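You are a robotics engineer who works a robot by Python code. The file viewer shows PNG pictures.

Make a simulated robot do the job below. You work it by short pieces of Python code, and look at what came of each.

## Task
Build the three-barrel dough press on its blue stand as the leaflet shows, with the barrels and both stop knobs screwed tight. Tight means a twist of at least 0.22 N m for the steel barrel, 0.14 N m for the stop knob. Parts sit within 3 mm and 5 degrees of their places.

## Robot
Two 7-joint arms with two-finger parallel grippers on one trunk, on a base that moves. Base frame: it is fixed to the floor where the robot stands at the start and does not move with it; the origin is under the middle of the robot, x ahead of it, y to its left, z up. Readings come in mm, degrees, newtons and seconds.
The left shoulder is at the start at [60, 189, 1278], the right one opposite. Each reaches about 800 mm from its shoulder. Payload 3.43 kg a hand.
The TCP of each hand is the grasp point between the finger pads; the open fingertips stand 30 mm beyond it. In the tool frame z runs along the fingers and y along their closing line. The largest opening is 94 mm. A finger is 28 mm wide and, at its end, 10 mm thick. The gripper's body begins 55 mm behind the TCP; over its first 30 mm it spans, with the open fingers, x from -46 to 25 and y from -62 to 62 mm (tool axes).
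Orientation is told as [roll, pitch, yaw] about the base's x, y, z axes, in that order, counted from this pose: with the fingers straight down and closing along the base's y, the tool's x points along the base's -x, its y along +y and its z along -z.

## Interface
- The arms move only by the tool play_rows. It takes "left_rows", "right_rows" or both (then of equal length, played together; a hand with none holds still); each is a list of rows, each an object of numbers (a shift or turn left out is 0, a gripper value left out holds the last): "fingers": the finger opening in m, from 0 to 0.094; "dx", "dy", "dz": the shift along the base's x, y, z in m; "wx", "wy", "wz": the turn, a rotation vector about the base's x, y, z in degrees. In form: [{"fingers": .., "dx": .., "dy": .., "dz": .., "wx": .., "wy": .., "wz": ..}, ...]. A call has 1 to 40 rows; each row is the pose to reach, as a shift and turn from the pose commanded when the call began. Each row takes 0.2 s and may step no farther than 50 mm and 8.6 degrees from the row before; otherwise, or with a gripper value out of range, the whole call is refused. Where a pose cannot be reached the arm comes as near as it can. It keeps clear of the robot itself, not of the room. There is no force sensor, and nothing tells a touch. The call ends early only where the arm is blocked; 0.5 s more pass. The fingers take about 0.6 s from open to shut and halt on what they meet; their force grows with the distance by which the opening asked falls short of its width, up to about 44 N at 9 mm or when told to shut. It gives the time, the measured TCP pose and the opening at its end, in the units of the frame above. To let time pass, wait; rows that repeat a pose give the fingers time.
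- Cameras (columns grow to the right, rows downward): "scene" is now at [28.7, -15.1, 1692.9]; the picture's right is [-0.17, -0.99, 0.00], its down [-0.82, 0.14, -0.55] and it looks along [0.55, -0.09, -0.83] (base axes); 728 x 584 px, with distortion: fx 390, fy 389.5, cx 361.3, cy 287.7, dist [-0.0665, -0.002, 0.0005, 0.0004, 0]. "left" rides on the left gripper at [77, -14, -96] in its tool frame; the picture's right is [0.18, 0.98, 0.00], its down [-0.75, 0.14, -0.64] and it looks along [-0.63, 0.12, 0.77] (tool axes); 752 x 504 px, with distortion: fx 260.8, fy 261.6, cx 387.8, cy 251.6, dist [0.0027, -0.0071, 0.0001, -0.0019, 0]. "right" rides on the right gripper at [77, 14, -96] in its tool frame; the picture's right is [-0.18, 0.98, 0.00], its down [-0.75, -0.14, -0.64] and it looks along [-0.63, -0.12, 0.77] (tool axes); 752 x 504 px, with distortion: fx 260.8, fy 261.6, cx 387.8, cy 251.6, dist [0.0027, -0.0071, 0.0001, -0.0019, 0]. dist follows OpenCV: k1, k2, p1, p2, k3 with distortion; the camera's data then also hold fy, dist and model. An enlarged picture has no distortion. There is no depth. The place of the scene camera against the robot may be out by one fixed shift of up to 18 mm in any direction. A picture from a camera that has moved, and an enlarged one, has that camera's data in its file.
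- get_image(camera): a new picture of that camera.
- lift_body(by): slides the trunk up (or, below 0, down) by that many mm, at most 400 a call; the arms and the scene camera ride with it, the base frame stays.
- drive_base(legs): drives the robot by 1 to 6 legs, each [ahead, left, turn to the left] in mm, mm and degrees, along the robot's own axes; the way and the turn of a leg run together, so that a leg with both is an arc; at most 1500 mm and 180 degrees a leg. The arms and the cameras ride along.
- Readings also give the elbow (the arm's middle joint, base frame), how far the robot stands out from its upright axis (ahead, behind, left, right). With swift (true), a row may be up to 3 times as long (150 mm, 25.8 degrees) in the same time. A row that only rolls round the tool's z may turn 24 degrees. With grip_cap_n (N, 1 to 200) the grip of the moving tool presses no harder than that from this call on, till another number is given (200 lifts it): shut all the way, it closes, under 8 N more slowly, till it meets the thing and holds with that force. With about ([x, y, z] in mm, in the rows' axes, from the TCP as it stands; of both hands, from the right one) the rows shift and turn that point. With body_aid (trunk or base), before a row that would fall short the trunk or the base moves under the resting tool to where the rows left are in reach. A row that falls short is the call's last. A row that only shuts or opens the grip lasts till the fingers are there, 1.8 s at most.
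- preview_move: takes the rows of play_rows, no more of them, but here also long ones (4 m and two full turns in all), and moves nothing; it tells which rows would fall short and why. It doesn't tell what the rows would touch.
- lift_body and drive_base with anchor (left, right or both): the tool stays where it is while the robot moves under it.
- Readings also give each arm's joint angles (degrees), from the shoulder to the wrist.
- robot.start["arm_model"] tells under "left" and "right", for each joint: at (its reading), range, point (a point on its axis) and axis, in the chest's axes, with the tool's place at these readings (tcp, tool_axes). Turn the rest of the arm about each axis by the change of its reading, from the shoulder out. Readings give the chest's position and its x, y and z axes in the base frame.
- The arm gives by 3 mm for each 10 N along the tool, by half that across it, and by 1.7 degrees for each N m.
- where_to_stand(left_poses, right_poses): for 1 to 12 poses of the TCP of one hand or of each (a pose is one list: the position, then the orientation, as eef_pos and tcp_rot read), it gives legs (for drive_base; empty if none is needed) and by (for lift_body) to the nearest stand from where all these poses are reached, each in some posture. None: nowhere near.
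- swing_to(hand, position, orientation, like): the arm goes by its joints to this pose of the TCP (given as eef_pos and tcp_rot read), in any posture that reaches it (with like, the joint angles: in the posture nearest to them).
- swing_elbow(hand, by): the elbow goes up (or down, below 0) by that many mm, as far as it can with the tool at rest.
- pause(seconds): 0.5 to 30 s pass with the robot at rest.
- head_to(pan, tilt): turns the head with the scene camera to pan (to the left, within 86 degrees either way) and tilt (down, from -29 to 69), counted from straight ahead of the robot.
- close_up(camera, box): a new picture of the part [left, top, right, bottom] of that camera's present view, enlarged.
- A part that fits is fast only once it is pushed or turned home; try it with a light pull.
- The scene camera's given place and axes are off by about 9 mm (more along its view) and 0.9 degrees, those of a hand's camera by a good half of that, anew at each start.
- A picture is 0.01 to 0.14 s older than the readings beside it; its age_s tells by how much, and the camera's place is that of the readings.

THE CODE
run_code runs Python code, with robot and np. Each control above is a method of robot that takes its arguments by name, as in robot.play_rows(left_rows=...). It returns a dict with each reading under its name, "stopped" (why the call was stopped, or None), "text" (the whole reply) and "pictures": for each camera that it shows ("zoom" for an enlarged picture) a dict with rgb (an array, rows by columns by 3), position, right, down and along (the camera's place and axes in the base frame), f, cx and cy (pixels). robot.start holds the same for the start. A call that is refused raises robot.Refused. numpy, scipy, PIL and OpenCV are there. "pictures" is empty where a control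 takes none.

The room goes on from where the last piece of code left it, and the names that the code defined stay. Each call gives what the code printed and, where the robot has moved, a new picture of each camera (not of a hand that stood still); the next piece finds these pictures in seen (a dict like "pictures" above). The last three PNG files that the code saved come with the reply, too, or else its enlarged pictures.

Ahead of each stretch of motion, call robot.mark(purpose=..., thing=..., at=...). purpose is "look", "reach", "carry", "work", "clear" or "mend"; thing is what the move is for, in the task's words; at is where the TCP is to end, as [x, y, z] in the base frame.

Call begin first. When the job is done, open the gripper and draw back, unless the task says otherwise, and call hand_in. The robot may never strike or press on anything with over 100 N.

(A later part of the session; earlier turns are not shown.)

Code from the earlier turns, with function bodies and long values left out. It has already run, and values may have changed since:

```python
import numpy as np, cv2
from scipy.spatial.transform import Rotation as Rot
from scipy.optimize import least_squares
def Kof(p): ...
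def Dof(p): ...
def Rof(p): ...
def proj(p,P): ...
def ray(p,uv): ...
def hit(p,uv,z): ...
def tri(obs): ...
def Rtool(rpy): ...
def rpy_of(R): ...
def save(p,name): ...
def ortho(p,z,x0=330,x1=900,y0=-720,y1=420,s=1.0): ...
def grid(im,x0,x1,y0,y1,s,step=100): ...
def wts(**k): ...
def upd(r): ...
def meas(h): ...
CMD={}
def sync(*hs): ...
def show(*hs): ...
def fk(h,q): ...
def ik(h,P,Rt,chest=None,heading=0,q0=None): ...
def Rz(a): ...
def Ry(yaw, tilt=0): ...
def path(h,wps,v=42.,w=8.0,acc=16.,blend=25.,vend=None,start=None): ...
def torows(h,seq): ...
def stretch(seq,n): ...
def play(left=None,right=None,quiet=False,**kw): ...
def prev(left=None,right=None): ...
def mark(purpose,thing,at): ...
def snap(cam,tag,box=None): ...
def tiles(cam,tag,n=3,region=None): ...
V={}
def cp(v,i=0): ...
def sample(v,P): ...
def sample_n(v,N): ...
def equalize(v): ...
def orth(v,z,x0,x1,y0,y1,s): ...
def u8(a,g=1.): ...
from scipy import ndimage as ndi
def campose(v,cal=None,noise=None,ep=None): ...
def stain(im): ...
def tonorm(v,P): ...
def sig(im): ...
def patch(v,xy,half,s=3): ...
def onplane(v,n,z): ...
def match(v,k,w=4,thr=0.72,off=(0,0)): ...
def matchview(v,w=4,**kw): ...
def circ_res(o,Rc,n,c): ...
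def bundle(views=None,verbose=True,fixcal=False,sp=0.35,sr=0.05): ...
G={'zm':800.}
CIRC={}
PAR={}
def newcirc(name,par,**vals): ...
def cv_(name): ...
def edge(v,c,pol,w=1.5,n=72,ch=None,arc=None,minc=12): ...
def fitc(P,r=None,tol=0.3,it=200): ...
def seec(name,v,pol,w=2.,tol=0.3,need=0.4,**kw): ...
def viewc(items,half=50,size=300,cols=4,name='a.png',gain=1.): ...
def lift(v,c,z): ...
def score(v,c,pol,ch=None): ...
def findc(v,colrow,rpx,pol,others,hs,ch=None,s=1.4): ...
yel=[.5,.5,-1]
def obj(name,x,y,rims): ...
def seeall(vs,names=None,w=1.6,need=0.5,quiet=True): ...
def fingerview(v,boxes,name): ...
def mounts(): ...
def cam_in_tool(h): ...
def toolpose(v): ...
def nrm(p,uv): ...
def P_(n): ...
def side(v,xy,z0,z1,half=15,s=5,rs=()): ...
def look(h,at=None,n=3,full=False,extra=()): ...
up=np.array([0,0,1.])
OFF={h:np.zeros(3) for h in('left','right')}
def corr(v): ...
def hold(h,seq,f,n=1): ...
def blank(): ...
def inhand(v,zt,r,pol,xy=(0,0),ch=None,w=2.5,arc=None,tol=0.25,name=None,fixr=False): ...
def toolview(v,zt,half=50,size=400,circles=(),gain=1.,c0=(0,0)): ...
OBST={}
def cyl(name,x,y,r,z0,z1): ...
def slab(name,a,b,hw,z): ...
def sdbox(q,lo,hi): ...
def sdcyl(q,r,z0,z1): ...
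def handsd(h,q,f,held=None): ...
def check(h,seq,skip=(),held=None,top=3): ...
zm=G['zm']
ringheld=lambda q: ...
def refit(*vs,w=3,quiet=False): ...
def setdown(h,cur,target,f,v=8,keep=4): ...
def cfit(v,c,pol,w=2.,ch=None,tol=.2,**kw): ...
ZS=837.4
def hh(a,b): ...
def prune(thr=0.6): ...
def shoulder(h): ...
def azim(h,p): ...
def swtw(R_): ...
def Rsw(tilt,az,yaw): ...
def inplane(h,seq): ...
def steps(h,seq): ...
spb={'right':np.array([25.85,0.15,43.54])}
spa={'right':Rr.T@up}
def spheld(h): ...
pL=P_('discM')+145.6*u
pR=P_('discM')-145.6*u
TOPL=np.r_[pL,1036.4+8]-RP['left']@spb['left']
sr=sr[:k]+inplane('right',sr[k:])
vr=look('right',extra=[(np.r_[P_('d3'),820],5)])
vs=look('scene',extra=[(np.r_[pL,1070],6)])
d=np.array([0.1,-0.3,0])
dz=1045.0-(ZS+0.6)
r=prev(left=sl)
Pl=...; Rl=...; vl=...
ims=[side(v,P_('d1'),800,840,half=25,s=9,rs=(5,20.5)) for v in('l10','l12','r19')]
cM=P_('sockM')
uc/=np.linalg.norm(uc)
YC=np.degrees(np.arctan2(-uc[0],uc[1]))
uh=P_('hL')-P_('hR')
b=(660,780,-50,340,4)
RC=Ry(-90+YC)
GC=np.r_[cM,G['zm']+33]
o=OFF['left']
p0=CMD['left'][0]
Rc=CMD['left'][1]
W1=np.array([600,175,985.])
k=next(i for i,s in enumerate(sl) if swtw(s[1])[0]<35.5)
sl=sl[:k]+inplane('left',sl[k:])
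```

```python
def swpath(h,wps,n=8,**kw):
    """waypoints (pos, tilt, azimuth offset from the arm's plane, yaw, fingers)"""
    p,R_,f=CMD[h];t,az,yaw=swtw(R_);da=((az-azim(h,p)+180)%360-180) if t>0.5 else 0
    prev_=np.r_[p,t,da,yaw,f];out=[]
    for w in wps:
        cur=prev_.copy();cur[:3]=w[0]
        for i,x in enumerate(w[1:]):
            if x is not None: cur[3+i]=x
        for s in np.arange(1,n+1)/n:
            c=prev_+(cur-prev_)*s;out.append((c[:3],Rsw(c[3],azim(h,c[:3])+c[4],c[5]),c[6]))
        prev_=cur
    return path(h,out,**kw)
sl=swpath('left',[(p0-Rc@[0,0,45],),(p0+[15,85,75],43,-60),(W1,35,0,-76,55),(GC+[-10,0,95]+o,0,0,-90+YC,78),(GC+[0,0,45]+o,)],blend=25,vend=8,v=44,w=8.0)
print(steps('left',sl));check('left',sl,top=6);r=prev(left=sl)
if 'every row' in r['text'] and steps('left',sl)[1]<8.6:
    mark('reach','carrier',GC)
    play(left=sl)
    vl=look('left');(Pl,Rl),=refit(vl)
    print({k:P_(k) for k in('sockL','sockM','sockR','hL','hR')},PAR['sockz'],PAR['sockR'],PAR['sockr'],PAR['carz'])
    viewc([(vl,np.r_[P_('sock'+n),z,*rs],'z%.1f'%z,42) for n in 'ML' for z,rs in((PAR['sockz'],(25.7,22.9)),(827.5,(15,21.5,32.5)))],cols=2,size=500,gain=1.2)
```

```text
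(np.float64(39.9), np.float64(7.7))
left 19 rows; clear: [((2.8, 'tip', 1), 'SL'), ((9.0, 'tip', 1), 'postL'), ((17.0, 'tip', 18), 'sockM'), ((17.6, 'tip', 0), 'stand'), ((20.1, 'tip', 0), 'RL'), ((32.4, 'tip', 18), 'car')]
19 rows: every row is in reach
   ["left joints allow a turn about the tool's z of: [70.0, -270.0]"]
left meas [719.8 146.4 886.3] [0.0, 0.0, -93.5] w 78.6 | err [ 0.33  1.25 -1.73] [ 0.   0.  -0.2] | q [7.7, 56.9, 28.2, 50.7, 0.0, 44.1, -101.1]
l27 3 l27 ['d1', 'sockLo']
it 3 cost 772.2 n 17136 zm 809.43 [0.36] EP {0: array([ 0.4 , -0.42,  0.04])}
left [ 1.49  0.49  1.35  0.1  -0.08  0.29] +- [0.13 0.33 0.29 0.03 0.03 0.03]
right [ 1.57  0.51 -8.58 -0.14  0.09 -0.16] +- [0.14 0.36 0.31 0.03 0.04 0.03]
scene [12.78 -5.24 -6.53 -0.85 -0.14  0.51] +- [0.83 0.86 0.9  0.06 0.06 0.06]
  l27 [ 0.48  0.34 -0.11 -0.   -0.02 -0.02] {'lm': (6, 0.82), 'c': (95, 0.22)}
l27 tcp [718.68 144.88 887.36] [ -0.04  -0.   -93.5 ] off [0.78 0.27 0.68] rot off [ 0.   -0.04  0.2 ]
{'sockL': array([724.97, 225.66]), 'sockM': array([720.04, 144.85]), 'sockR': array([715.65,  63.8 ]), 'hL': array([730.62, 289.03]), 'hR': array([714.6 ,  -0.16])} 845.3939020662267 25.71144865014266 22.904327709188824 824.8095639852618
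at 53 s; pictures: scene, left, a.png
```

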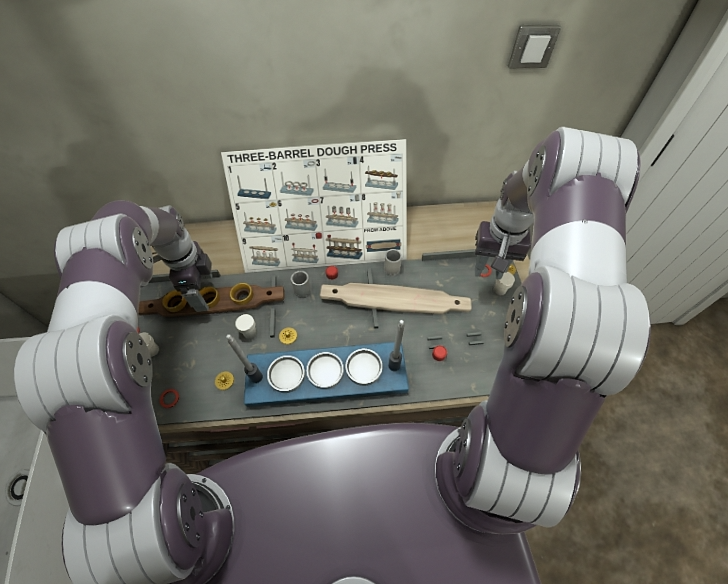

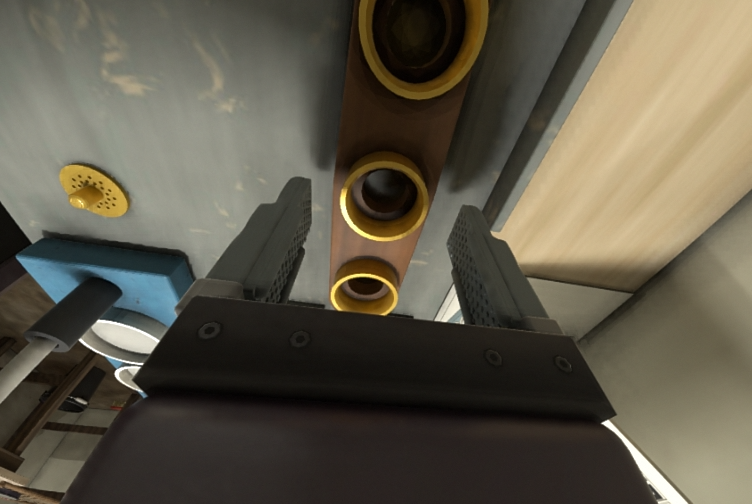

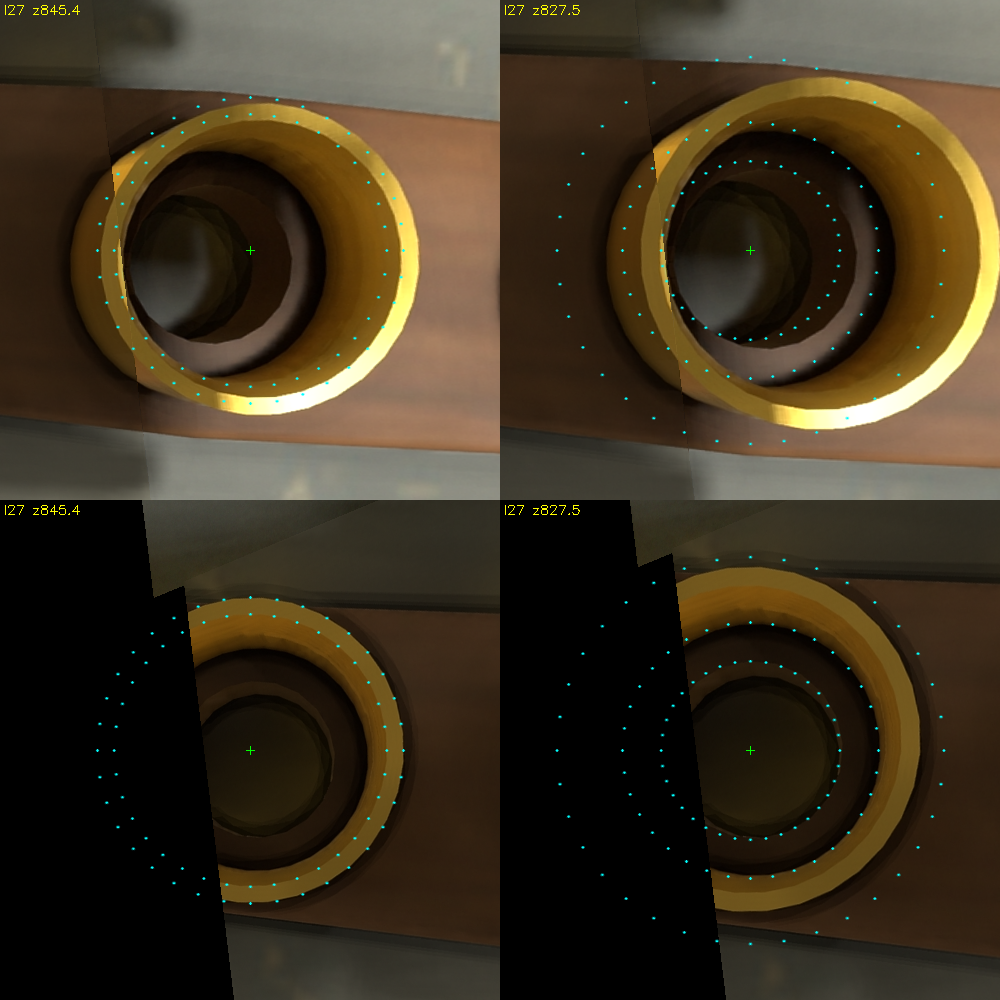

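```python
for n in list(CIRC):
    if n.startswith('sock') or n in('hL','hR','bhL','bhR'): CIRC.pop(n)
prune(0.7);bundle(verbose=[vl,'s20','s25']);Pl,Rl=corr(vl)
lib8=r'''
def Rb(x): return Rot.from_euler('ZXY',x[3:6],degrees=True).as_matrix()     # yaw, pitch of the long (y) axis, roll
def bcam(v,x):
    o,Rc=campose(v);R_=Rb(x);return R_.T@(o-x[:3]),R_.T@Rc
def bedge(v,x,c,pol,w=1.5,n=72,ch=None,minc=6,tol=0.25,need=0.3):
    o,Rc=bcam(v,x);c=np.array(c,float);q=(c[:3]-o)@Rc
    if q[2]<15 or np.abs(q[:2]/q[2]).max()>1.5: return None
    th=np.linspace(0,2*np.pi,n,endpoint=False);st=.05;rr=c[3]+np.arange(-w-.8,w+.8,st);acc=0
    for dt in(-.25,0,.25):
        t=th+dt/c[3];P=np.stack([c[0]+np.outer(np.cos(t),rr),c[1]+np.outer(np.sin(t),rr),np.full((n,len(rr)),c[2])],-1)
        q=(P-o)@Rc;acc=acc+sample_n(v,q[...,:2]/np.maximum(q[...,2:],1e-3))/3
    a=acc.mean(2) if ch is None else acc@np.array(ch,float)
    sg=max(.12,.7*np.linalg.norm(c[:3]-o)/max(p['f'] for p in V[v]))/st
    g=ndi.gaussian_filter1d(a,sg,axis=1,order=1)*sg*2.5;g=(np.abs(g) if pol==0 else g*pol)[:,16:-16];j=g.argmax(1)
    ok=(g.max(1)>minc)&(j>0)&(j<g.shape[1]-1)&(acc.sum(2).min(1)>0);r=rr[16:-16][j]
    P=np.c_[c[0]+np.cos(th)*r,c[1]+np.sin(th)*r,np.full(n,c[2])][ok]
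    if len(P)<need*n: return None
    f,k=fitc(P,c[3],tol,it=80)
    if f is None or k.sum()<need*n: return None
    q=(P[k]-o)@Rc;return q[:,:2]/q[:,2:]
def fitbody(views,x,model,dims,free=(),ws=(2.,1.,.7),prior=None,verbose=True,**kw):
    """model(dims) -> {name:(circle,pol,ch)}"""
    x=np.array(x,float);dims=dict(dims);x0=x.copy();prior=np.array([20,20,20,10,10,10.] if prior is None else prior)
    for w in ws:
        obs=[(v,n,bedge(v,x,c,pol,w,ch=ch,**kw)) for v in views for n,(c,pol,ch) in model(dims).items()];obs=[o for o in obs if o[2] is not None]
        def f(z):
            d=dict(dims);d.update(zip(free,z[6:]));m=model(d);out=[(z[:6]-x0)/prior]
            cams={v:bcam(v,z) for v in views}
            for v,n,N in obs:
                o,Rc=cams[v];c=np.array(m[n][0],float);out.append(circ_res(o,Rc,N,c)/np.hypot(.0003,.12/np.linalg.norm(c[:3]-o))*np.sqrt(min(1,8/len(N))))
            return np.concatenate(out)
        s=least_squares(f,np.r_[x,[dims[k] for k in free]],loss='soft_l1',f_scale=.4);x=s.x[:6];dims.update(zip(free,s.x[6:]))
    if verbose:
        sd=np.sqrt(np.diag(np.linalg.pinv(s.jac.T@s.jac)))
        print('pose',x,'+-',sd[:6],{k:round(float(dims[k]),2) for k in free},'rms',round(float(np.sqrt(np.mean(s.fun**2))),2))
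        print('  ',{v:[n+':%d'%len(N) for vv,n,N in obs if vv==v] for v in views})
    return x,dims
def bview(v,x,z,box,s,circles=(),gain=1.2):
    x0,x1,y0,y1=box;o,Rc=bcam(v,x);Y,X=np.meshgrid(y1-np.arange(int((y1-y0)*s))/s,x1-np.arange(int((x1-x0)*s))/s)
    q=(np.stack([X,Y,np.full(X.shape,float(z))],-1)-o)@Rc;im=u8(sample_n(v,q[...,:2]/np.maximum(q[...,2:],1e-3)),gain)
    for c in circles:
        t=np.radians(np.arange(0,360,10));P=np.c_[c[0]+c[3]*np.cos(t),c[1]+c[3]*np.sin(t),np.full(36,c[2])];P=o+(P-o)*((z-o[2])/(c[2]-o[2]))
        for p in P: cv2.circle(im,(int((y1-p[1])*s*16),int((x1-p[0])*s*16)),12,(0,255,255),-1,cv2.LINE_AA,4)
    cv2.putText(im,v,(3,14),0,.45,(255,255,0),1);return im
'''
open('lib8.py','w').write(lib8);exec(lib8)
def carmodel(d):
    m={}
    for n,s in zip('LMR',(1,0,-1)):
        m[n+'o']=((0,s*d['pitch'],d['hs'],d['R']),-1,[1,1,0]);m[n+'i']=((0,s*d['pitch'],d['hs'],d['r']),1,[1,1,0])
    for n,s in zip('LR',(1,-1)): m['h'+n]=((0,s*d['half'],0,d['hr']),1,None)
    return m
CD=dict(pitch=82.,hs=18.,R=25.8,r=23.,half=145.6,hr=6.65)
xc,CD=fitbody(['l27','l10','l12','l3','l2','l0','s2','s1','s25','r0'],[718.5,143.8,830,-3.6,-2,0],carmodel,CD,free=list(CD),ws=(2.5,1.5,1,.7))
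cs=[c[0] for c in carmodel(CD).values()]
save(np.vstack([bview(v,xc,0,(-45,50,-190,190),4,cs) for v in('s2','l27','l0')]),'a.png')
```

```text
drop s20 0
drop s25 8
drop s25 12
it 2 cost 468.1 n 14083 zm 809.38 [0.36] EP {0: array([ 0.42, -0.36,  0.04])}
left [ 1.53  0.44  1.4   0.11 -0.09  0.29] +- [0.13 0.33 0.29 0.03 0.04 0.03]
right [ 1.57  0.57 -8.55 -0.13  0.09 -0.15] +- [0.14 0.36 0.32 0.03 0.04 0.03]
scene [12.46 -5.14 -6.53 -0.87 -0.13  0.52] +- [0.84 0.88 0.91 0.06 0.06 0.06]
  l27 [ 0.89  0.47  0.19 -0.    0.01 -0.01] {'lm': (6, 0.25), 'c': (53, 0.13)}
  s20 [-0.57  0.3   0.39  0.01  0.   -0.02] {'lm': (28, 0.65), 'c': (568, 0.15)}
  s25 [ 0.91  0.52  1.23  0.    0.12 -0.06] {'lm': (52, 0.82), 'c': (720, 0.13)}
l27 tcp [719.09 145.02 887.66] [ -0.06  -0.01 -93.49] off [0.37 0.13 0.38] rot off [ 0.01 -0.06  0.19]
pose [718.89 143.77 829.87  -4.65  -2.14   0.09] +- [0.03 0.02 0.07 0.02 0.02 0.08] {'pitch': 81.86, 'hs': 17.05, 'R': 25.92, 'r': 23.05, 'half': 145.84, 'hr': 6.65} rms 0.19
   {'l27': ['Lo:43', 'Li:35', 'Mo:65', 'Mi:67', 'Ro:53', 'Ri:53'], 'l10': ['Lo:30', 'Li:23', 'Mo:72', 'Mi:54'], 'l12': ['Lo:34', 'Li:27', 'Mo:72', 'Mi:48'], 'l3': ['Lo:72', 'Li:59', 'Mo:55', 'Mi:59', 'hL:72'], 'l2': ['Lo:72', 'Li:65', 'Mo:70', 'Mi:72', 'hL:72'], 'l0': ['Lo:69', 'Li:47', 'Mo:72', 'Mi:58', 'Ro:71', 'Ri:62', 'hL:72', 'hR:72'], 's2': ['Lo:72', 'Li:50', 'Mo:72', 'Mi:56', 'Ro:72', 'Ri:68', 'hL:72', 'hR:72'], 's1': ['Lo:72', 'Li:47', 'Mo:72', 'Mi:60', 'Ro:72', 'Ri:66', 'hL:72', 'hR:72'], 's25': ['Lo:23', 'Mo:61', 'Mi:63', 'Ro:72', 'Ri:71', 'hR:72'], 'r0': ['Lo:46', 'Li:29', 'Mo:42', 'hL:67']}
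at 53 s; pictures: a.png
```

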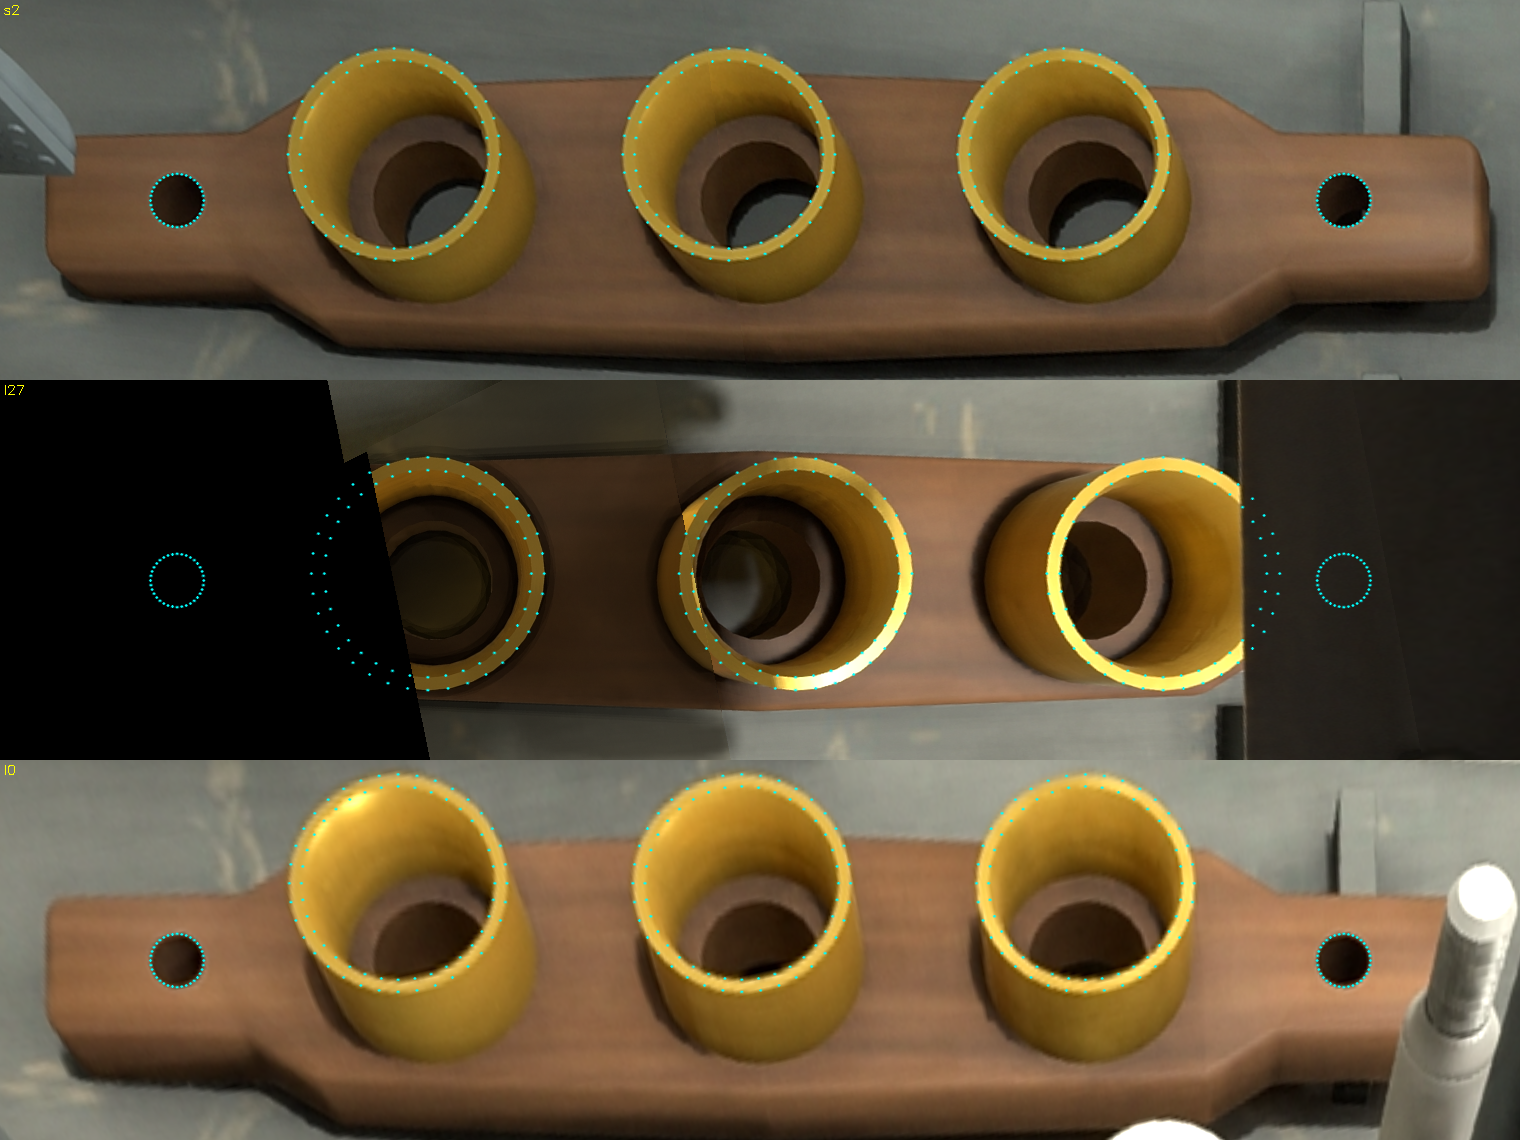

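```python
RO={h:np.eye(3) for h in('left','right')}
def corr(v):
    h=V[v][0]['cam'];P,Rt=toolpose(v);OFF[h]=CMD[h][0]-P;RO[h]=CMD[h][1]@Rt.T
    print(v,'tcp',P,rpy_of(Rt),'off',OFF[h],'rot off',Rot.from_matrix(RO[h]).as_rotvec(degrees=True));return P,Rt
corr(vl)
RC=Rb(xc)@Ry(-90);GC=xc[:3]+Rb(xc)@[0,0,14.5]
sl=hold('left',path('left',[(GC+OFF['left'],RO['left']@RC)],v=18,acc=8,vend=5),55.)
check('left',sl[:-1],skip=('car',),top=3)
mark('reach','carrier',GC)
play(left=sl)
vl=look('left');(Pl,Rl),=refit(vl)
xg,_=fitbody([vl],xc,carmodel,CD)
def rel(x,P,Rt): return Rt.T@(x[:3]-P),Rt.T@Rb(x)
def bodyx(P,Rt,rl): return np.r_[P+Rt@rl[0],Rot.from_matrix(Rt@rl[1]).as_euler('ZXY',degrees=True)]
crel=rel(xg,Pl,Rl);print(crel[0],Rot.from_matrix(crel[1]@Ry(-90)).as_rotvec(degrees=True))
save(bview(vl,xg,0,(-45,50,-120,120),4,cs),'a.png')
```

```text
l27 tcp [719.09 145.02 887.66] [ -0.06  -0.01 -93.49] off [0.37 0.13 0.38] rot off [ 0.01 -0.06  0.19]
left 6 rows; clear: [((12.5, 'tip', 5), 'sockM'), ((48.7, 'finger', 5), 'sockR'), ((50.6, 'finger', 5), 'sockL')]
   ["left joints allow a turn about the tool's z of: [60.0, -270.0]"]
left meas [720.3 143.8 844.1] [0.2, -1.9, -94.4] w 59.6 | err [ 0.98 -0.64 -0.64] [ 0.21 -0.25  0.07] | q [8.3, 64.6, 26.9, 46.2, 2.9, 42.5, -104.8]
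l28 2 l28 []
it 3 cost 471.4 n 14093 zm 809.37 [0.36] EP {0: array([ 0.34, -0.33,  0.04])}
left [ 1.55  0.56  1.38  0.11 -0.09  0.28] +- [0.13 0.32 0.29 0.03 0.03 0.03]
right [ 1.57  0.59 -8.58 -0.13  0.09 -0.16] +- [0.14 0.36 0.31 0.03 0.04 0.03]
scene [12.45 -5.18 -6.7  -0.87 -0.13  0.51] +- [0.84 0.87 0.89 0.06 0.06 0.06]
  l28 [ 0.13 -0.63  0.76  0.    0.02  0.01] {'lm': (4, 0.56)}
l28 tcp [719.15 143.88 844.47] [  0.01  -1.9  -94.65] off [0.17 0.56 0.27] rot off [-0.22  0.06  0.19]
pose [719.14 143.58 830.46  -4.7   -2.06  -0.29] +- [0.09 0.13 0.13 0.07 0.16 0.31] {} rms 0.2
   {'l28': ['Lo:41', 'Mo:50', 'Mi:61']}
[ 0.17  0.01 14.01] [-0.27 -0.16  0.05]
at 56 s; pictures: scene, left, a.png
```

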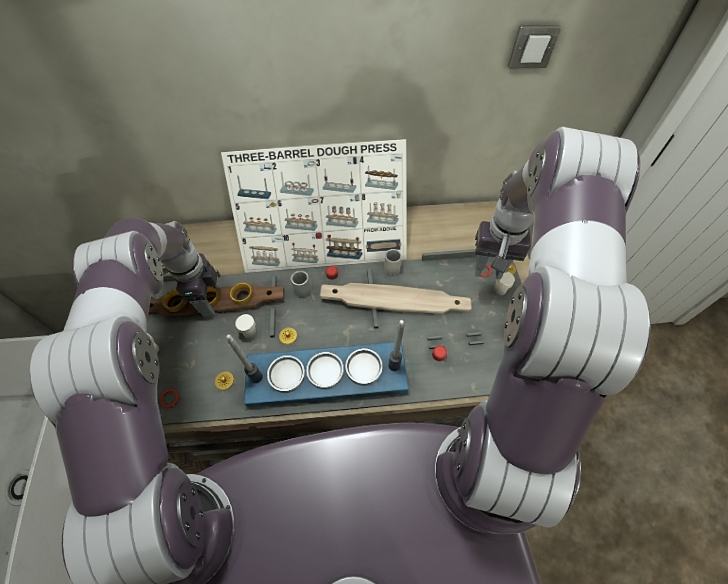

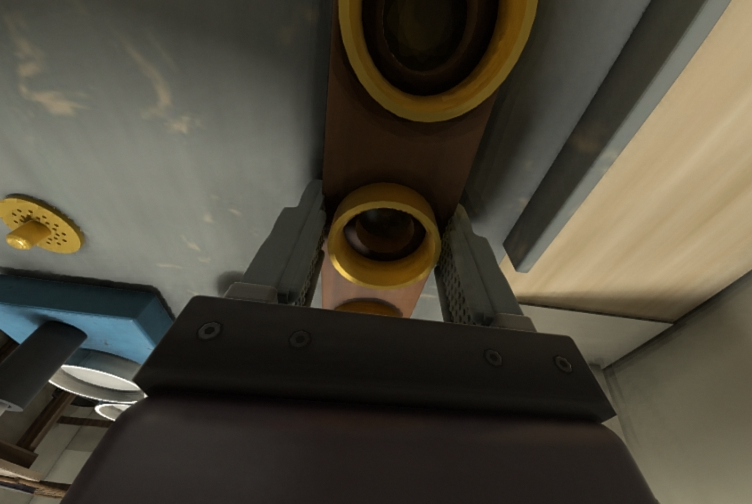

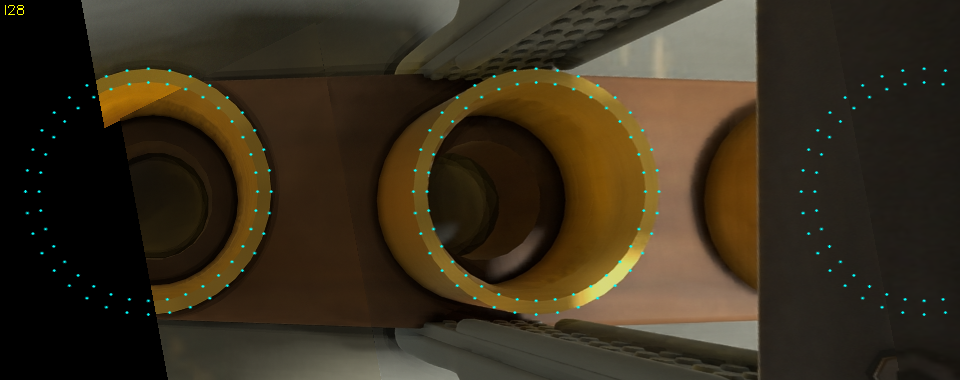

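```python
for k in('car','sockL','sockM','sockR'): OBST.pop(k)
def standpose():
    a=P_('tL');b=P_('tR');u=a-b;return (a+b)/2,np.degrees(np.arctan2(-u[0],u[1])),np.linalg.norm(u)
sc0,YS,span=standpose();print(sc0,YS,span,P_('discM'))
def toolfor(x,rl):
    Rt=Rb(np.array(x,float))@rl[1].T;return np.array(x[:3],float)-Rt@rl[0],Rt
carheld=lambda q:sdbox(q,[-180,-33,-3],[180,33,28])
Pt,Rt=toolfor([*sc0,1036.3+8+14,YS,0,0],crel);o=OFF['left'];p0=CMD['left'][0];Rt=RO['left']@Rt
sl=path('left',[(p0+[0,0,50],),([660,70,1040]+o,Rt),([590,-50,1095]+o,),(Pt+[5,-3,16]+o,),(Pt+o,)],blend=35,vend=5,v=38,acc=10)
check('left',sl,held=carheld,top=4);r=prev(left=sl)
if 'every row' in r['text']:
    mark('carry','carrier',Pt)
    play(left=sl)
    vl=look('left');vs=look('scene',extra=[(np.r_[pL,1058],6),(np.r_[pR,1058],6),(np.r_[sc0,1058],6)])
    CIRC['tR']['gone']=True
    (Pl,Rl),=refit(vl,vs)
    xg,_=fitbody([vl],bodyx(Pl,Rl,crel),carmodel,CD);print(rel(xg,Pl,Rl)[0])
    xg,_=fitbody([vl,vs],xg,carmodel,CD)
    print('holes',xg[:3]+Rb(xg)@[0,145.84,-14],xg[:3]+Rb(xg)@[0,-145.84,-14],'posts',P_('tL'),P_('tR'))
    save(bview(vs,xg,0,(-55,55,-190,190),4,cs),'a.png')
```

```text
[ 487.61 -109.19] -4.791504381512332 291.37979041521567 [ 487.38 -109.31]
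left 19 rows; clear: [((7.1, 'held', 18), 'postL'), ((7.5, 'held', 18), 'postR'), ((9.9, 'held', 0), 'g2'), ((16.9, 'held', 3), 'b1')]
19 rows: every row is in reach
   ["left joints allow a turn about the tool's z of: [110.0, -230.0]"]
left meas [ 488.9 -108.8 1072. ] [-0.3, -0.1, -94.7] w 59.6 | err [ 1.08  0.04 -0.58] [-0.03 -0.01 -0.14] | q [-34.3, -0.2, 39.5, 99.5, 0.3, 41.3, -60.4]
l29 1 l29 ['b1o', 'b1i', 'b2o', 'b2i']
s30 21 s30 ['d1', 'RLo', 'RLi', 'RRo', 'RRi', 'RMo', 'RMi']
it 5 cost 553.9 n 14921 zm 809.41 [0.36] EP {0: array([ 0.33, -0.36,  0.04])}
left [ 1.61  0.61  1.37  0.11 -0.09  0.29] +- [0.13 0.31 0.29 0.03 0.03 0.03]
right [ 1.57  0.6  -8.6  -0.13  0.09 -0.16] +- [0.14 0.36 0.31 0.03 0.04 0.03]
scene [12.27 -5.27 -6.82 -0.87 -0.12  0.51] +- [0.78 0.82 0.85 0.06 0.06 0.06]
  l29 [ 0.93 -0.1   0.03  0.02 -0.02 -0.02] {'lm': (2, 0.19), 'c': (275, 0.06)}
  s30 [ 0.14  0.66  0.26 -0.03  0.04  0.01] {'lm': (42, 1.31), 'c': (497, 0.08)}
l29 tcp [ 488.48 -109.72 1071.98] [ -0.36  -0.02 -94.53] off [-0.66  0.88  0.6 ] rot off [-0.05 -0.04 -0.03]
pose [ 488.44 -109.54 1057.99   -4.55   -0.12    0.1 ] +- [0.09 0.09 0.11 0.06 0.12 0.31] {} rms 0.14
   {'l29': ['Lo:40', 'Li:41', 'Mo:65', 'Mi:51']}
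[ 0.18  0.03 13.99]
pose [ 488.35 -109.07 1058.36   -4.44    0.19    0.25] +- [0.06 0.06 0.08 0.05 0.08 0.23] {} rms 0.44
   {'l29': ['Lo:40', 'Li:41', 'Mo:64', 'Mi:53'], 's30': ['Lo:72', 'Li:72', 'Ro:72', 'Ri:69', 'hL:72', 'hR:72']}
holes [ 499.59   36.39 1044.86] [ 477.   -254.42 1043.87] posts [499.75  36.01] [ 475.42 -254.36]
at 60 s; pictures: scene, left, a.png
```

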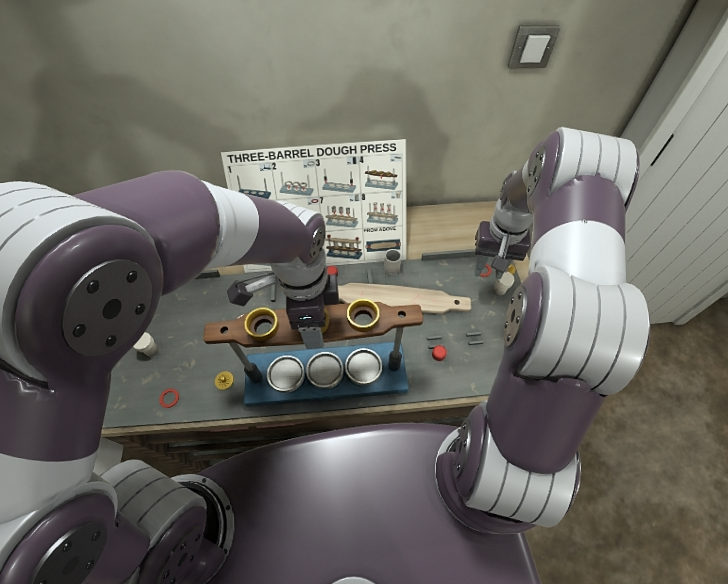

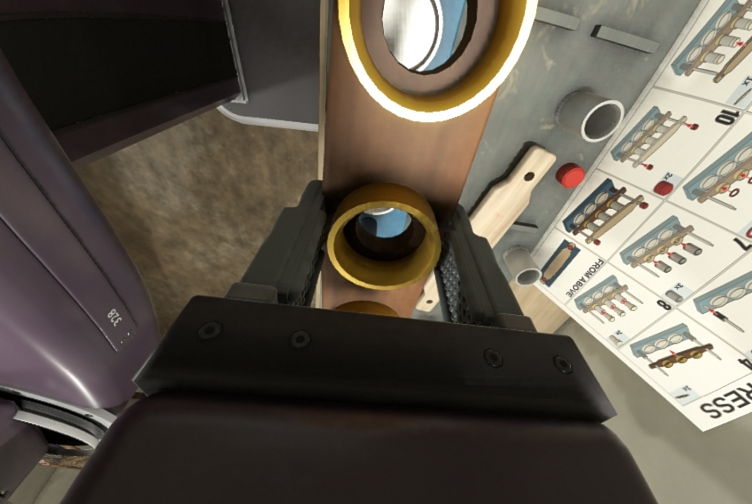

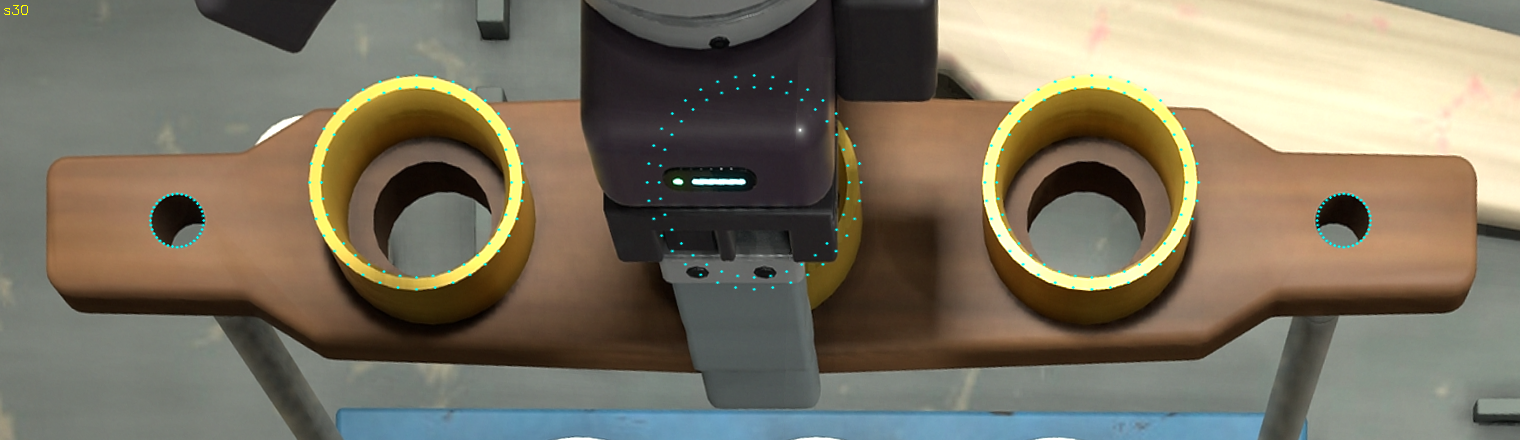

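```python
p0,Rc,_=CMD['left'];d=np.array([-0.75,-0.1,0]);dz=1044.3-(ZS+49.9+0.3);Rn=Rz(-0.30)@Rc
sl=path('left',[(p0+d-2*up,Rn),(p0+d-dz*up,)],v=26,acc=2.5,vend=4,blend=2)
print([np.round(s[0]-p0,1).tolist() for s in sl]);r=prev(left=sl)
if 'every row' in r['text']:
    mark('carry','carrier',sl[-1][0])
    play(left=hold('left',sl,74.))
    vl=look('left');vs=look('scene',extra=[(np.r_[pL,900],6),(np.r_[pR,900],6)])
    for n in('tL','tR'):CIRC[n]['gone']=False
    for n in CIRC:
        if n[:2] in('RL','RM','RR'): CIRC[n]['gone']=True
    (Pl,Rl),=refit(vl,vs)
    xs_,_=fitbody([vl,vs],[*sc0,ZS+50+14,YS,0,0],carmodel,CD)
    save(bview(vs,xs_,0,(-55,55,-190,190),4,cs),'a.png')
```

```text
[[-0.4, -0.1, -1.2], [-0.8, -0.1, -4.7], [-0.8, -0.1, -10.4], [-0.8, -0.1, -18.4], [-0.8, -0.1, -28.5], [-0.8, -0.1, -40.9], [-0.8, -0.1, -55.6], [-0.8, -0.1, -72.4], [-0.8, -0.1, -91.5], [-0.8, -0.1, -111.1], [-0.8, -0.1, -127.3], [-0.8, -0.1, -140.0], [-0.8, -0.1, -149.1], [-0.8, -0.1, -154.7], [-0.8, -0.1, -156.7]]
15 rows: every row is in reach
   ["left joints allow a turn about the tool's z of: [110.0, -230.0]"]
left meas [ 487.8 -109.5  914.6] [-0.4, 0.0, -95.0] w 73.7 | err [ 0.73 -0.56 -1.28] [ 0.08  0.08 -0.14] | q [-34.4, 19.6, 51.0, 91.3, 0.5, 18.3, -60.9]
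l31 5 l31 ['d2']
s32 13 s32 ['d1', 'd2', 'p1', 'b2i', 'tL', 'tR']
it 4 cost 627.3 n 15383 zm 809.4 [0.36] EP {0: array([ 0.34, -0.4 ,  0.04])}
left [ 1.64  0.58  1.39  0.11 -0.09  0.28] +- [0.12 0.3  0.28 0.03 0.03 0.03]
right [ 1.56  0.58 -8.57 -0.13  0.1  -0.17] +- [0.14 0.35 0.31 0.03 0.04 0.03]
scene [12.37 -5.28 -6.79 -0.88 -0.12  0.51] +- [0.74 0.78 0.81 0.05 0.05 0.05]
  l31 [ 0.14  0.22 -0.34 -0.    0.01  0.  ] {'lm': (10, 0.18), 'c': (72, 0.06)}
  s32 [ 0.23  0.07  0.34  0.02  0.05 -0.03] {'lm': (26, 1.3), 'c': (342, 0.26)}
l31 tcp [ 487.27 -109.32  915.56] [ -0.37   0.04 -95.01] off [-0.2   0.38  0.33] rot off [-0.11 -0.05  0.15]
pose [ 486.53 -109.69  901.34   -4.82    0.17    0.19] +- [0.06 0.05 0.08 0.04 0.08 0.24] {} rms 0.16
   {'l31': ['Lo:41', 'Li:41', 'Mo:56', 'Mi:65'], 's32': ['Lo:72', 'Li:68', 'Ro:72', 'Ri:72', 'hL:36', 'hR:46']}
at 63 s; pictures: scene, left, a.png
```

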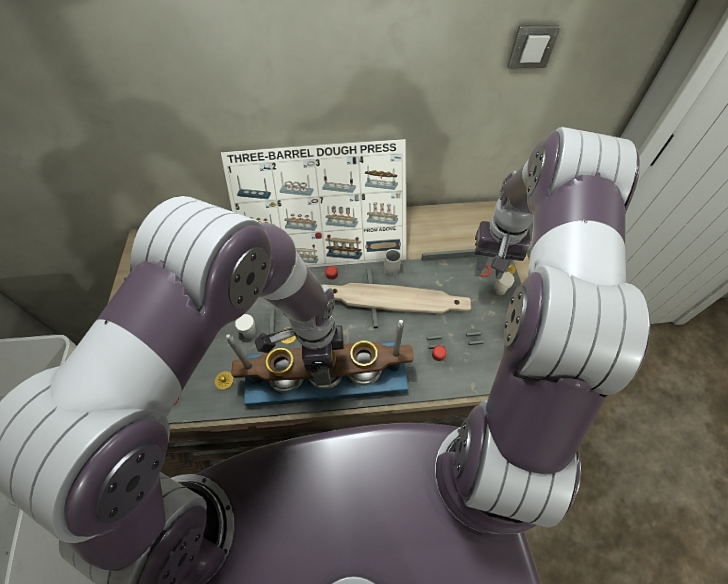

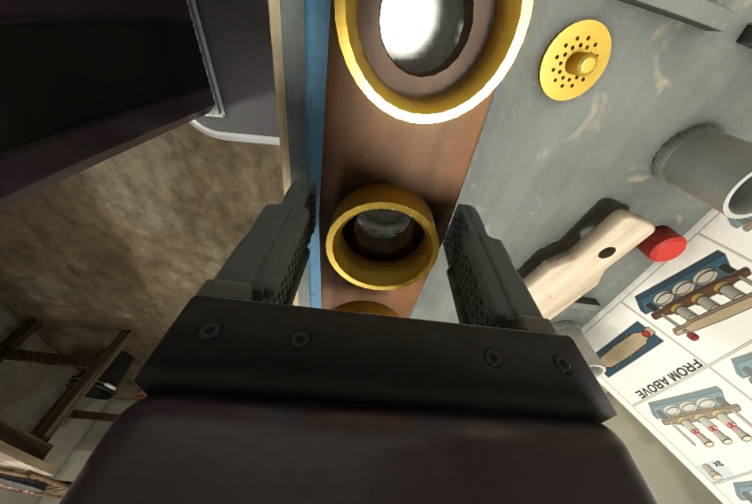

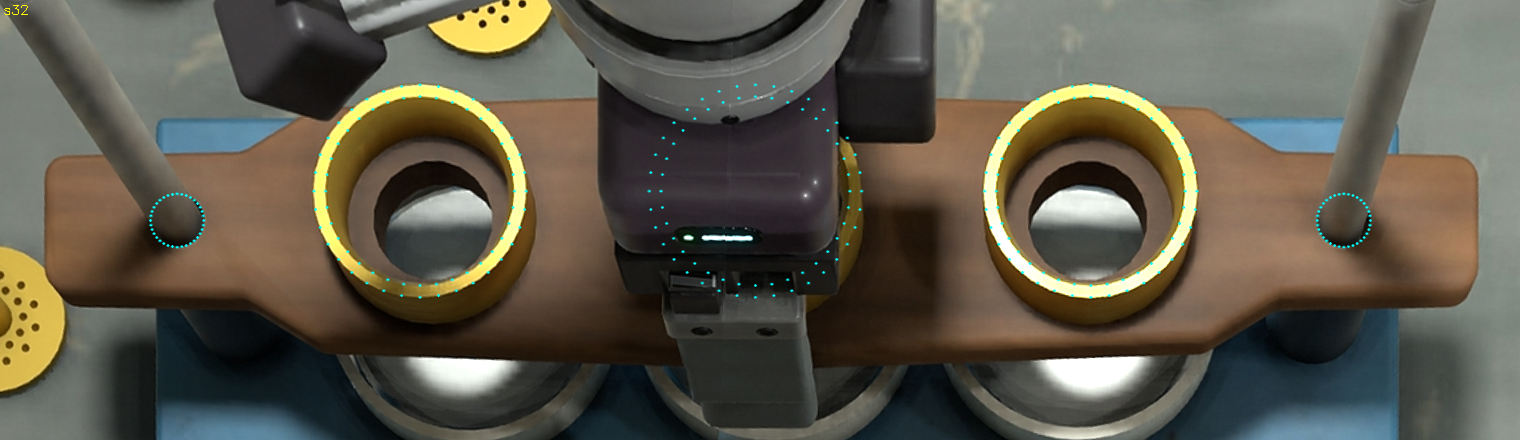

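```python
ZC=901.4;ZR=ZC+17.05;XS=xs_.copy();XS[2]=ZC;XS[4:]=0
def sock(n): return (XS[:3]+Rb(XS)@[0,{'L':1,'M':0,'R':-1}[n]*CD['pitch'],0])[:2]
def standobst():
    uu=Rb(XS)[:2,1];slab('car',XS[:2]+178*uu,XS[:2]-178*uu,32,ZC)
    for n in'LMR': cyl('sock'+n,*sock(n),26,ZC,ZR)
    cyl('postL',*P_('tL'),6,838,1036.5);cyl('postR',*P_('tR'),6,838,1036.5)
standobst()
for n in '123': cyl('d'+n,*P_('d'+n),5.7,zm,G['zm']+19)
zm=G['zm'];print(P_('d1'),P_('d2'),P_('d3'),zm)
GD=lambda n:np.r_[P_(n),G['zm']+11.5+30]
o=OFF['left'];p0=CMD['left'][0]
sl=path('left',[(p0+[0,0,50],),(p0+[70,35,55],Ry(-80),50),(GD('d2')+[0,0,65]+o,Ry(-60),22),(GD('d2')+[0,0,20]+o,)],blend=22,vend=6)
o=OFF['right'];p0=CMD['right'][0]
sr=path('right',[(GD('d3')+[-6,6,75]+o,Ry(-40),22),(GD('d3')+[0,0,20]+o,)],blend=25,vend=6,v=30,acc=8)
check('left',sl,top=4);check('right',sr,top=4);hh(sl,sr);prev(left=sl,right=sr)
prev(right=sr+path('right',[(GD('d3')+o,)],start=sr[-1]));blank()
```

```text
[514.41 111.12] [597.56 -34.68] [ 686.06 -601.85] 809.4019537916188
left 12 rows; clear: [((1.6, 'cam', 5), 'postL'), ((4.4, 'tip', 0), 'car'), ((6.9, 'tip', 2), 'sockM'), ((13.6, 'tip', 11), 'd2')]
right 11 rows; clear: [((13.6, 'tip', 10), 'd3'), ((32.5, 'tip', 7), 'p3'), ((33.3, 'tip', 10), 'g3'), ((94.1, 'tip', 3), 'bar')]
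hands gap 266.0
12 rows: every row is in reach
14 rows: every row is in reach
at 63 s; pictures: scene, z.png
```

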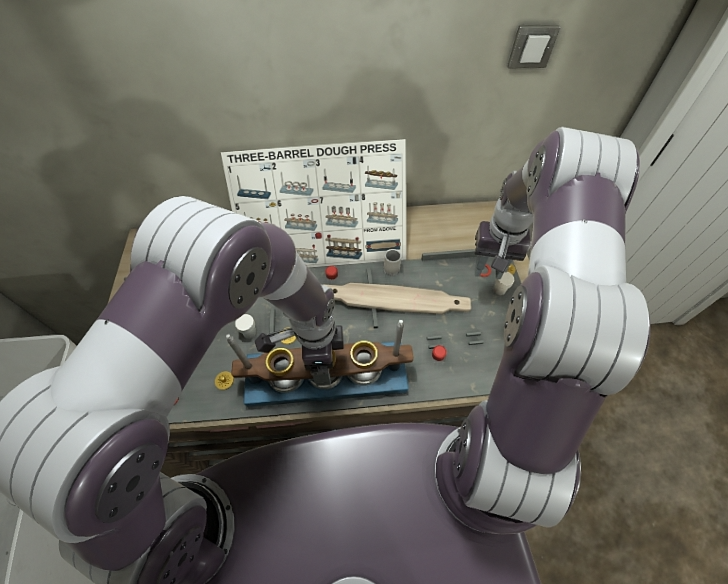

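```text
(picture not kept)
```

```python
o=OFF['left'];p0=CMD['left'][0]
sl=path('left',[(p0+[0,0,50],),([595,-85,965]+o,None,50),([595,125,945]+o,None,22),(GD('d1')+[3,8,62]+o,Ry(-95)),(GD('d1')+[0,0,20]+o,)],blend=35,vend=6)
check('left',sl,top=5);check('left',sl[-1:]+[(GD('d1')+o,sl[-1][1],22)],top=5);r=prev(left=sl,right=sr)
if 'every row' in r['text']:
    mark('reach','dies',GD('d1'))
    play(left=sl,right=sr)
    vl=look('left');vr=look('right')
    (Pl,Rl),(Pr,Rr)=refit(vl,vr)
    print(P_('d1'),P_('d3'),PAR['dz'])
    viewc([(vl,cv_('d1'),'',30),(vr,cv_('d3'),'',30)],cols=2,size=400)
```

```text
left 17 rows; clear: [((3.9, 'tip', 1), 'car'), ((4.2, 'tip', 2), 'sockM'), ((13.6, 'tip', 16), 'd1'), ((24.3, 'back', 16), 'postL'), ((30.3, 'tip', 3), 'sockL')]
left 2 rows; clear: [((-42.3, 'wrist', 0), 'postL'), ((-1.4, 'finger', 0), 'car'), ((5.3, 'tip', 1), 'd1'), ((7.4, 'finger', 0), 'sockL'), ((17.2, 'tip', 0), 'stand')]
17 rows: every row is in reach
   ["left joints allow a turn about the tool's z of: [70.0, -270.0]", "right joints allow a turn about the tool's z of: [160.0, -180.0]"]
left meas [515.2 111.4 870. ] [-0.3, 0.1, -95.0] w 21.6 | err [ 0.99 -0.1  -1.23] [0.13 0.29 0.  ] | q [6.3, 23.6, 57.2, 90.6, -0.9, 8.8, -100.4]
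right meas [ 685.6 -603.   870.2] [0.2, 0.2, -40.1] w 22.0 | err [ 1.38  0.64 -1.03] [ 0.28  0.02 -0.1 ] | q [32.9, 81.2, 5.0, 38.4, 0.2, 55.6, 7.0]
l33 3 l33 ['d1', 'p1']
r34 1 r34 ['g3o', 'd3', 'p3']
it 4 cost 652.6 n 15680 zm 809.34 [0.36] EP {0: array([ 0.37, -0.4 ,  0.04])}
left [ 1.63  0.52  1.42  0.11 -0.09  0.28] +- [0.12 0.3  0.28 0.03 0.03 0.03]
right [ 1.55  0.49 -8.57 -0.14  0.1  -0.16] +- [0.14 0.35 0.31 0.03 0.04 0.03]
scene [12.31 -5.23 -6.79 -0.87 -0.12  0.51] +- [0.73 0.78 0.79 0.05 0.05 0.05]
  l33 [-0.41  0.39  0.01  0.01  0.02  0.02] {'lm': (6, 0.39), 'c': (93, 0.14)}
  r34 [-0.77  0.52 -0.07 -0.   -0.01 -0.03] {'lm': (2, 2.53), 'c': (184, 0.12)}
l33 tcp [514.59 111.44 870.22] [ -0.26   0.05 -95.09] off [-0.38  0.06  1.  ] rot off [-0.07 -0.26  0.09]
r34 tcp [ 685.21 -602.75  870.09] [  0.14   0.18 -40.02] off [-1.   -0.89  1.14] rot off [-0.22 -0.04  0.03]
[514.45 111.1 ] [ 686.28 -602.08] 813.2840838774931
at 67 s; pictures: scene, right, left, a.png
```

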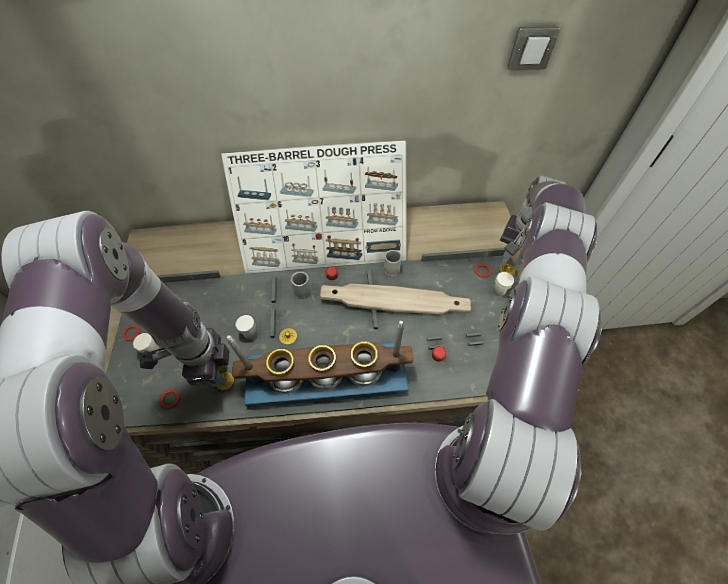

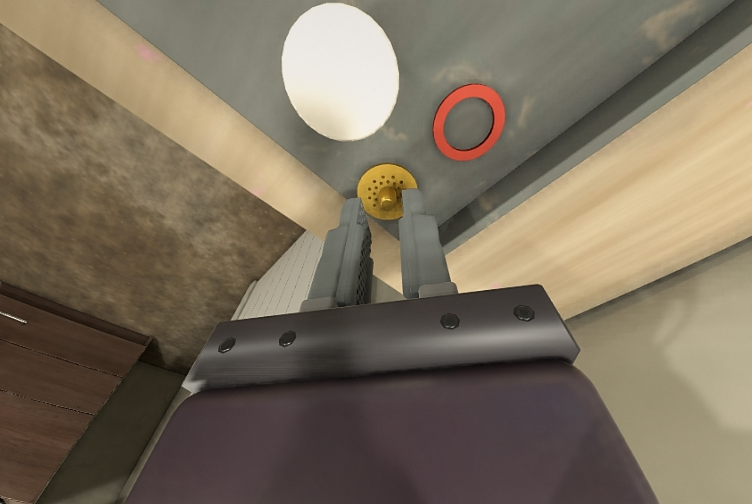

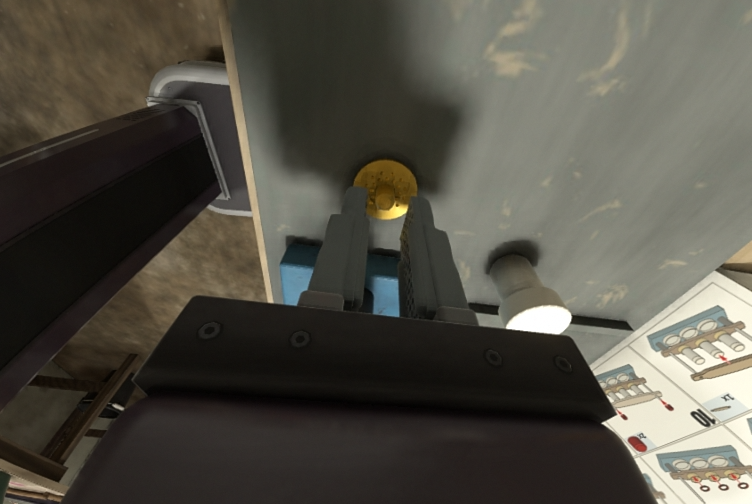

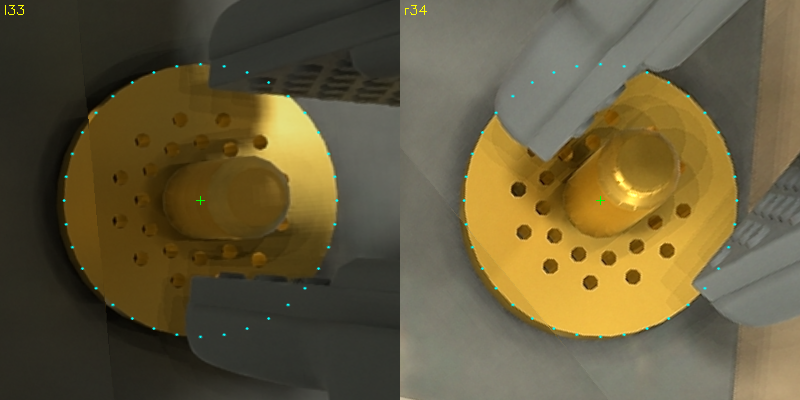

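```python
sl=hold('left',path('left',[(GD('d1')+OFF['left'],RO['left']@Ry(-95))],v=12,acc=8,vend=4),6.5)
sr=hold('right',path('right',[(GD('d3')+OFF['right'],RO['right']@Ry(-40))],v=12,acc=8,vend=4),6.5)
check('left',sl[:-1],top=3);r=prev(left=sl,right=sr)
if 'every row' in r['text']:
    mark('reach','dies',GD('d1'))
    play(left=sl,right=sr)
    CIRC['d1']['gone']=CIRC['d3']['gone']=True
    vl=look('left');vr=look('right')
    (Pl,Rl),(Pr,Rr)=refit(vl,vr);ims=[];DIE={}
    for v,P in((vl,Pl),(vr,Pr)):
        zt=P[2]-PAR['dz'];c=inhand(v,zt,20.5,-1,ch=yel,arc=[(-65,65)]);print(v,zt,c);DIE[V[v][0]['cam']]=(zt,c[0]);ims.append(toolview(v,zt,30,circles=[c[0]],gain=1.3))
    save(np.hstack(ims),'a.png')
```

```text
left 4 rows; clear: [((4.4, 'back', 3), 'car'), ((5.2, 'tip', 3), 'd1'), ((24.3, 'back', 3), 'postL')]
5 rows: every row is in reach
   ["left joints allow a turn about the tool's z of: [70.0, -360.0]", "right joints allow a turn about the tool's z of: [160.0, -180.0]"]
left meas [515.  111.2 850.6] [-0.2, 0.2, -95.1] w 10.2 | err [ 0.93  0.03 -1.25] [ 0.29  0.44 -0.19] | q [6.3, 27.2, 58.1, 88.1, -1.3, 6.6, -99.9]
right meas [ 686.2 -600.9  851.5] [-0.2, 0.0, -40.1] w 10.4 | err [ 0.91  2.07 -0.48] [ 0.07  0.17 -0.13] | q [32.6, 85.7, 3.0, 35.8, -0.2, 55.3, 7.5]
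l35 4 l35 []
r36 1 r36 ['g3o', 'p3']
it 3 cost 675.5 n 15829 zm 809.31 [0.35] EP {0: array([ 0.38, -0.45,  0.04])}
left [ 1.67  0.45  1.44  0.11 -0.09  0.27] +- [0.12 0.29 0.28 0.03 0.03 0.03]
right [ 1.55  0.38 -8.57 -0.15  0.11 -0.16] +- [0.14 0.34 0.3  0.03 0.04 0.03]
scene [12.34 -5.18 -6.81 -0.87 -0.12  0.5 ] +- [0.73 0.78 0.78 0.05 0.05 0.05]
  l35 [ 0.04  0.47 -0.24 -0.02  0.01  0.02] {'lm': (8, 0.38)}
  r36 [-0.59  0.9  -0.4   0.01 -0.01  0.  ] {'lm': (2, 2.05), 'c': (127, 0.22)}
l35 tcp [514.06 110.98 850.63] [ -0.01   0.24 -95.  ] off [0.01 0.19 1.21] rot off [-0.32 -0.24  0.1 ]
r36 tcp [ 687.12 -601.93  850.6 ] [ -0.16   0.   -40.17] off [-1.84 -1.04  1.39] rot off [-0.1  -0.15  0.2 ]
l35 37.401217209048355 (array([-0.35,  0.11, 20.56]), 32)
r36 37.36379530355714 (array([-0.28,  0.11, 20.62]), 32)
at 69 s; pictures: scene, right, left, a.png
```

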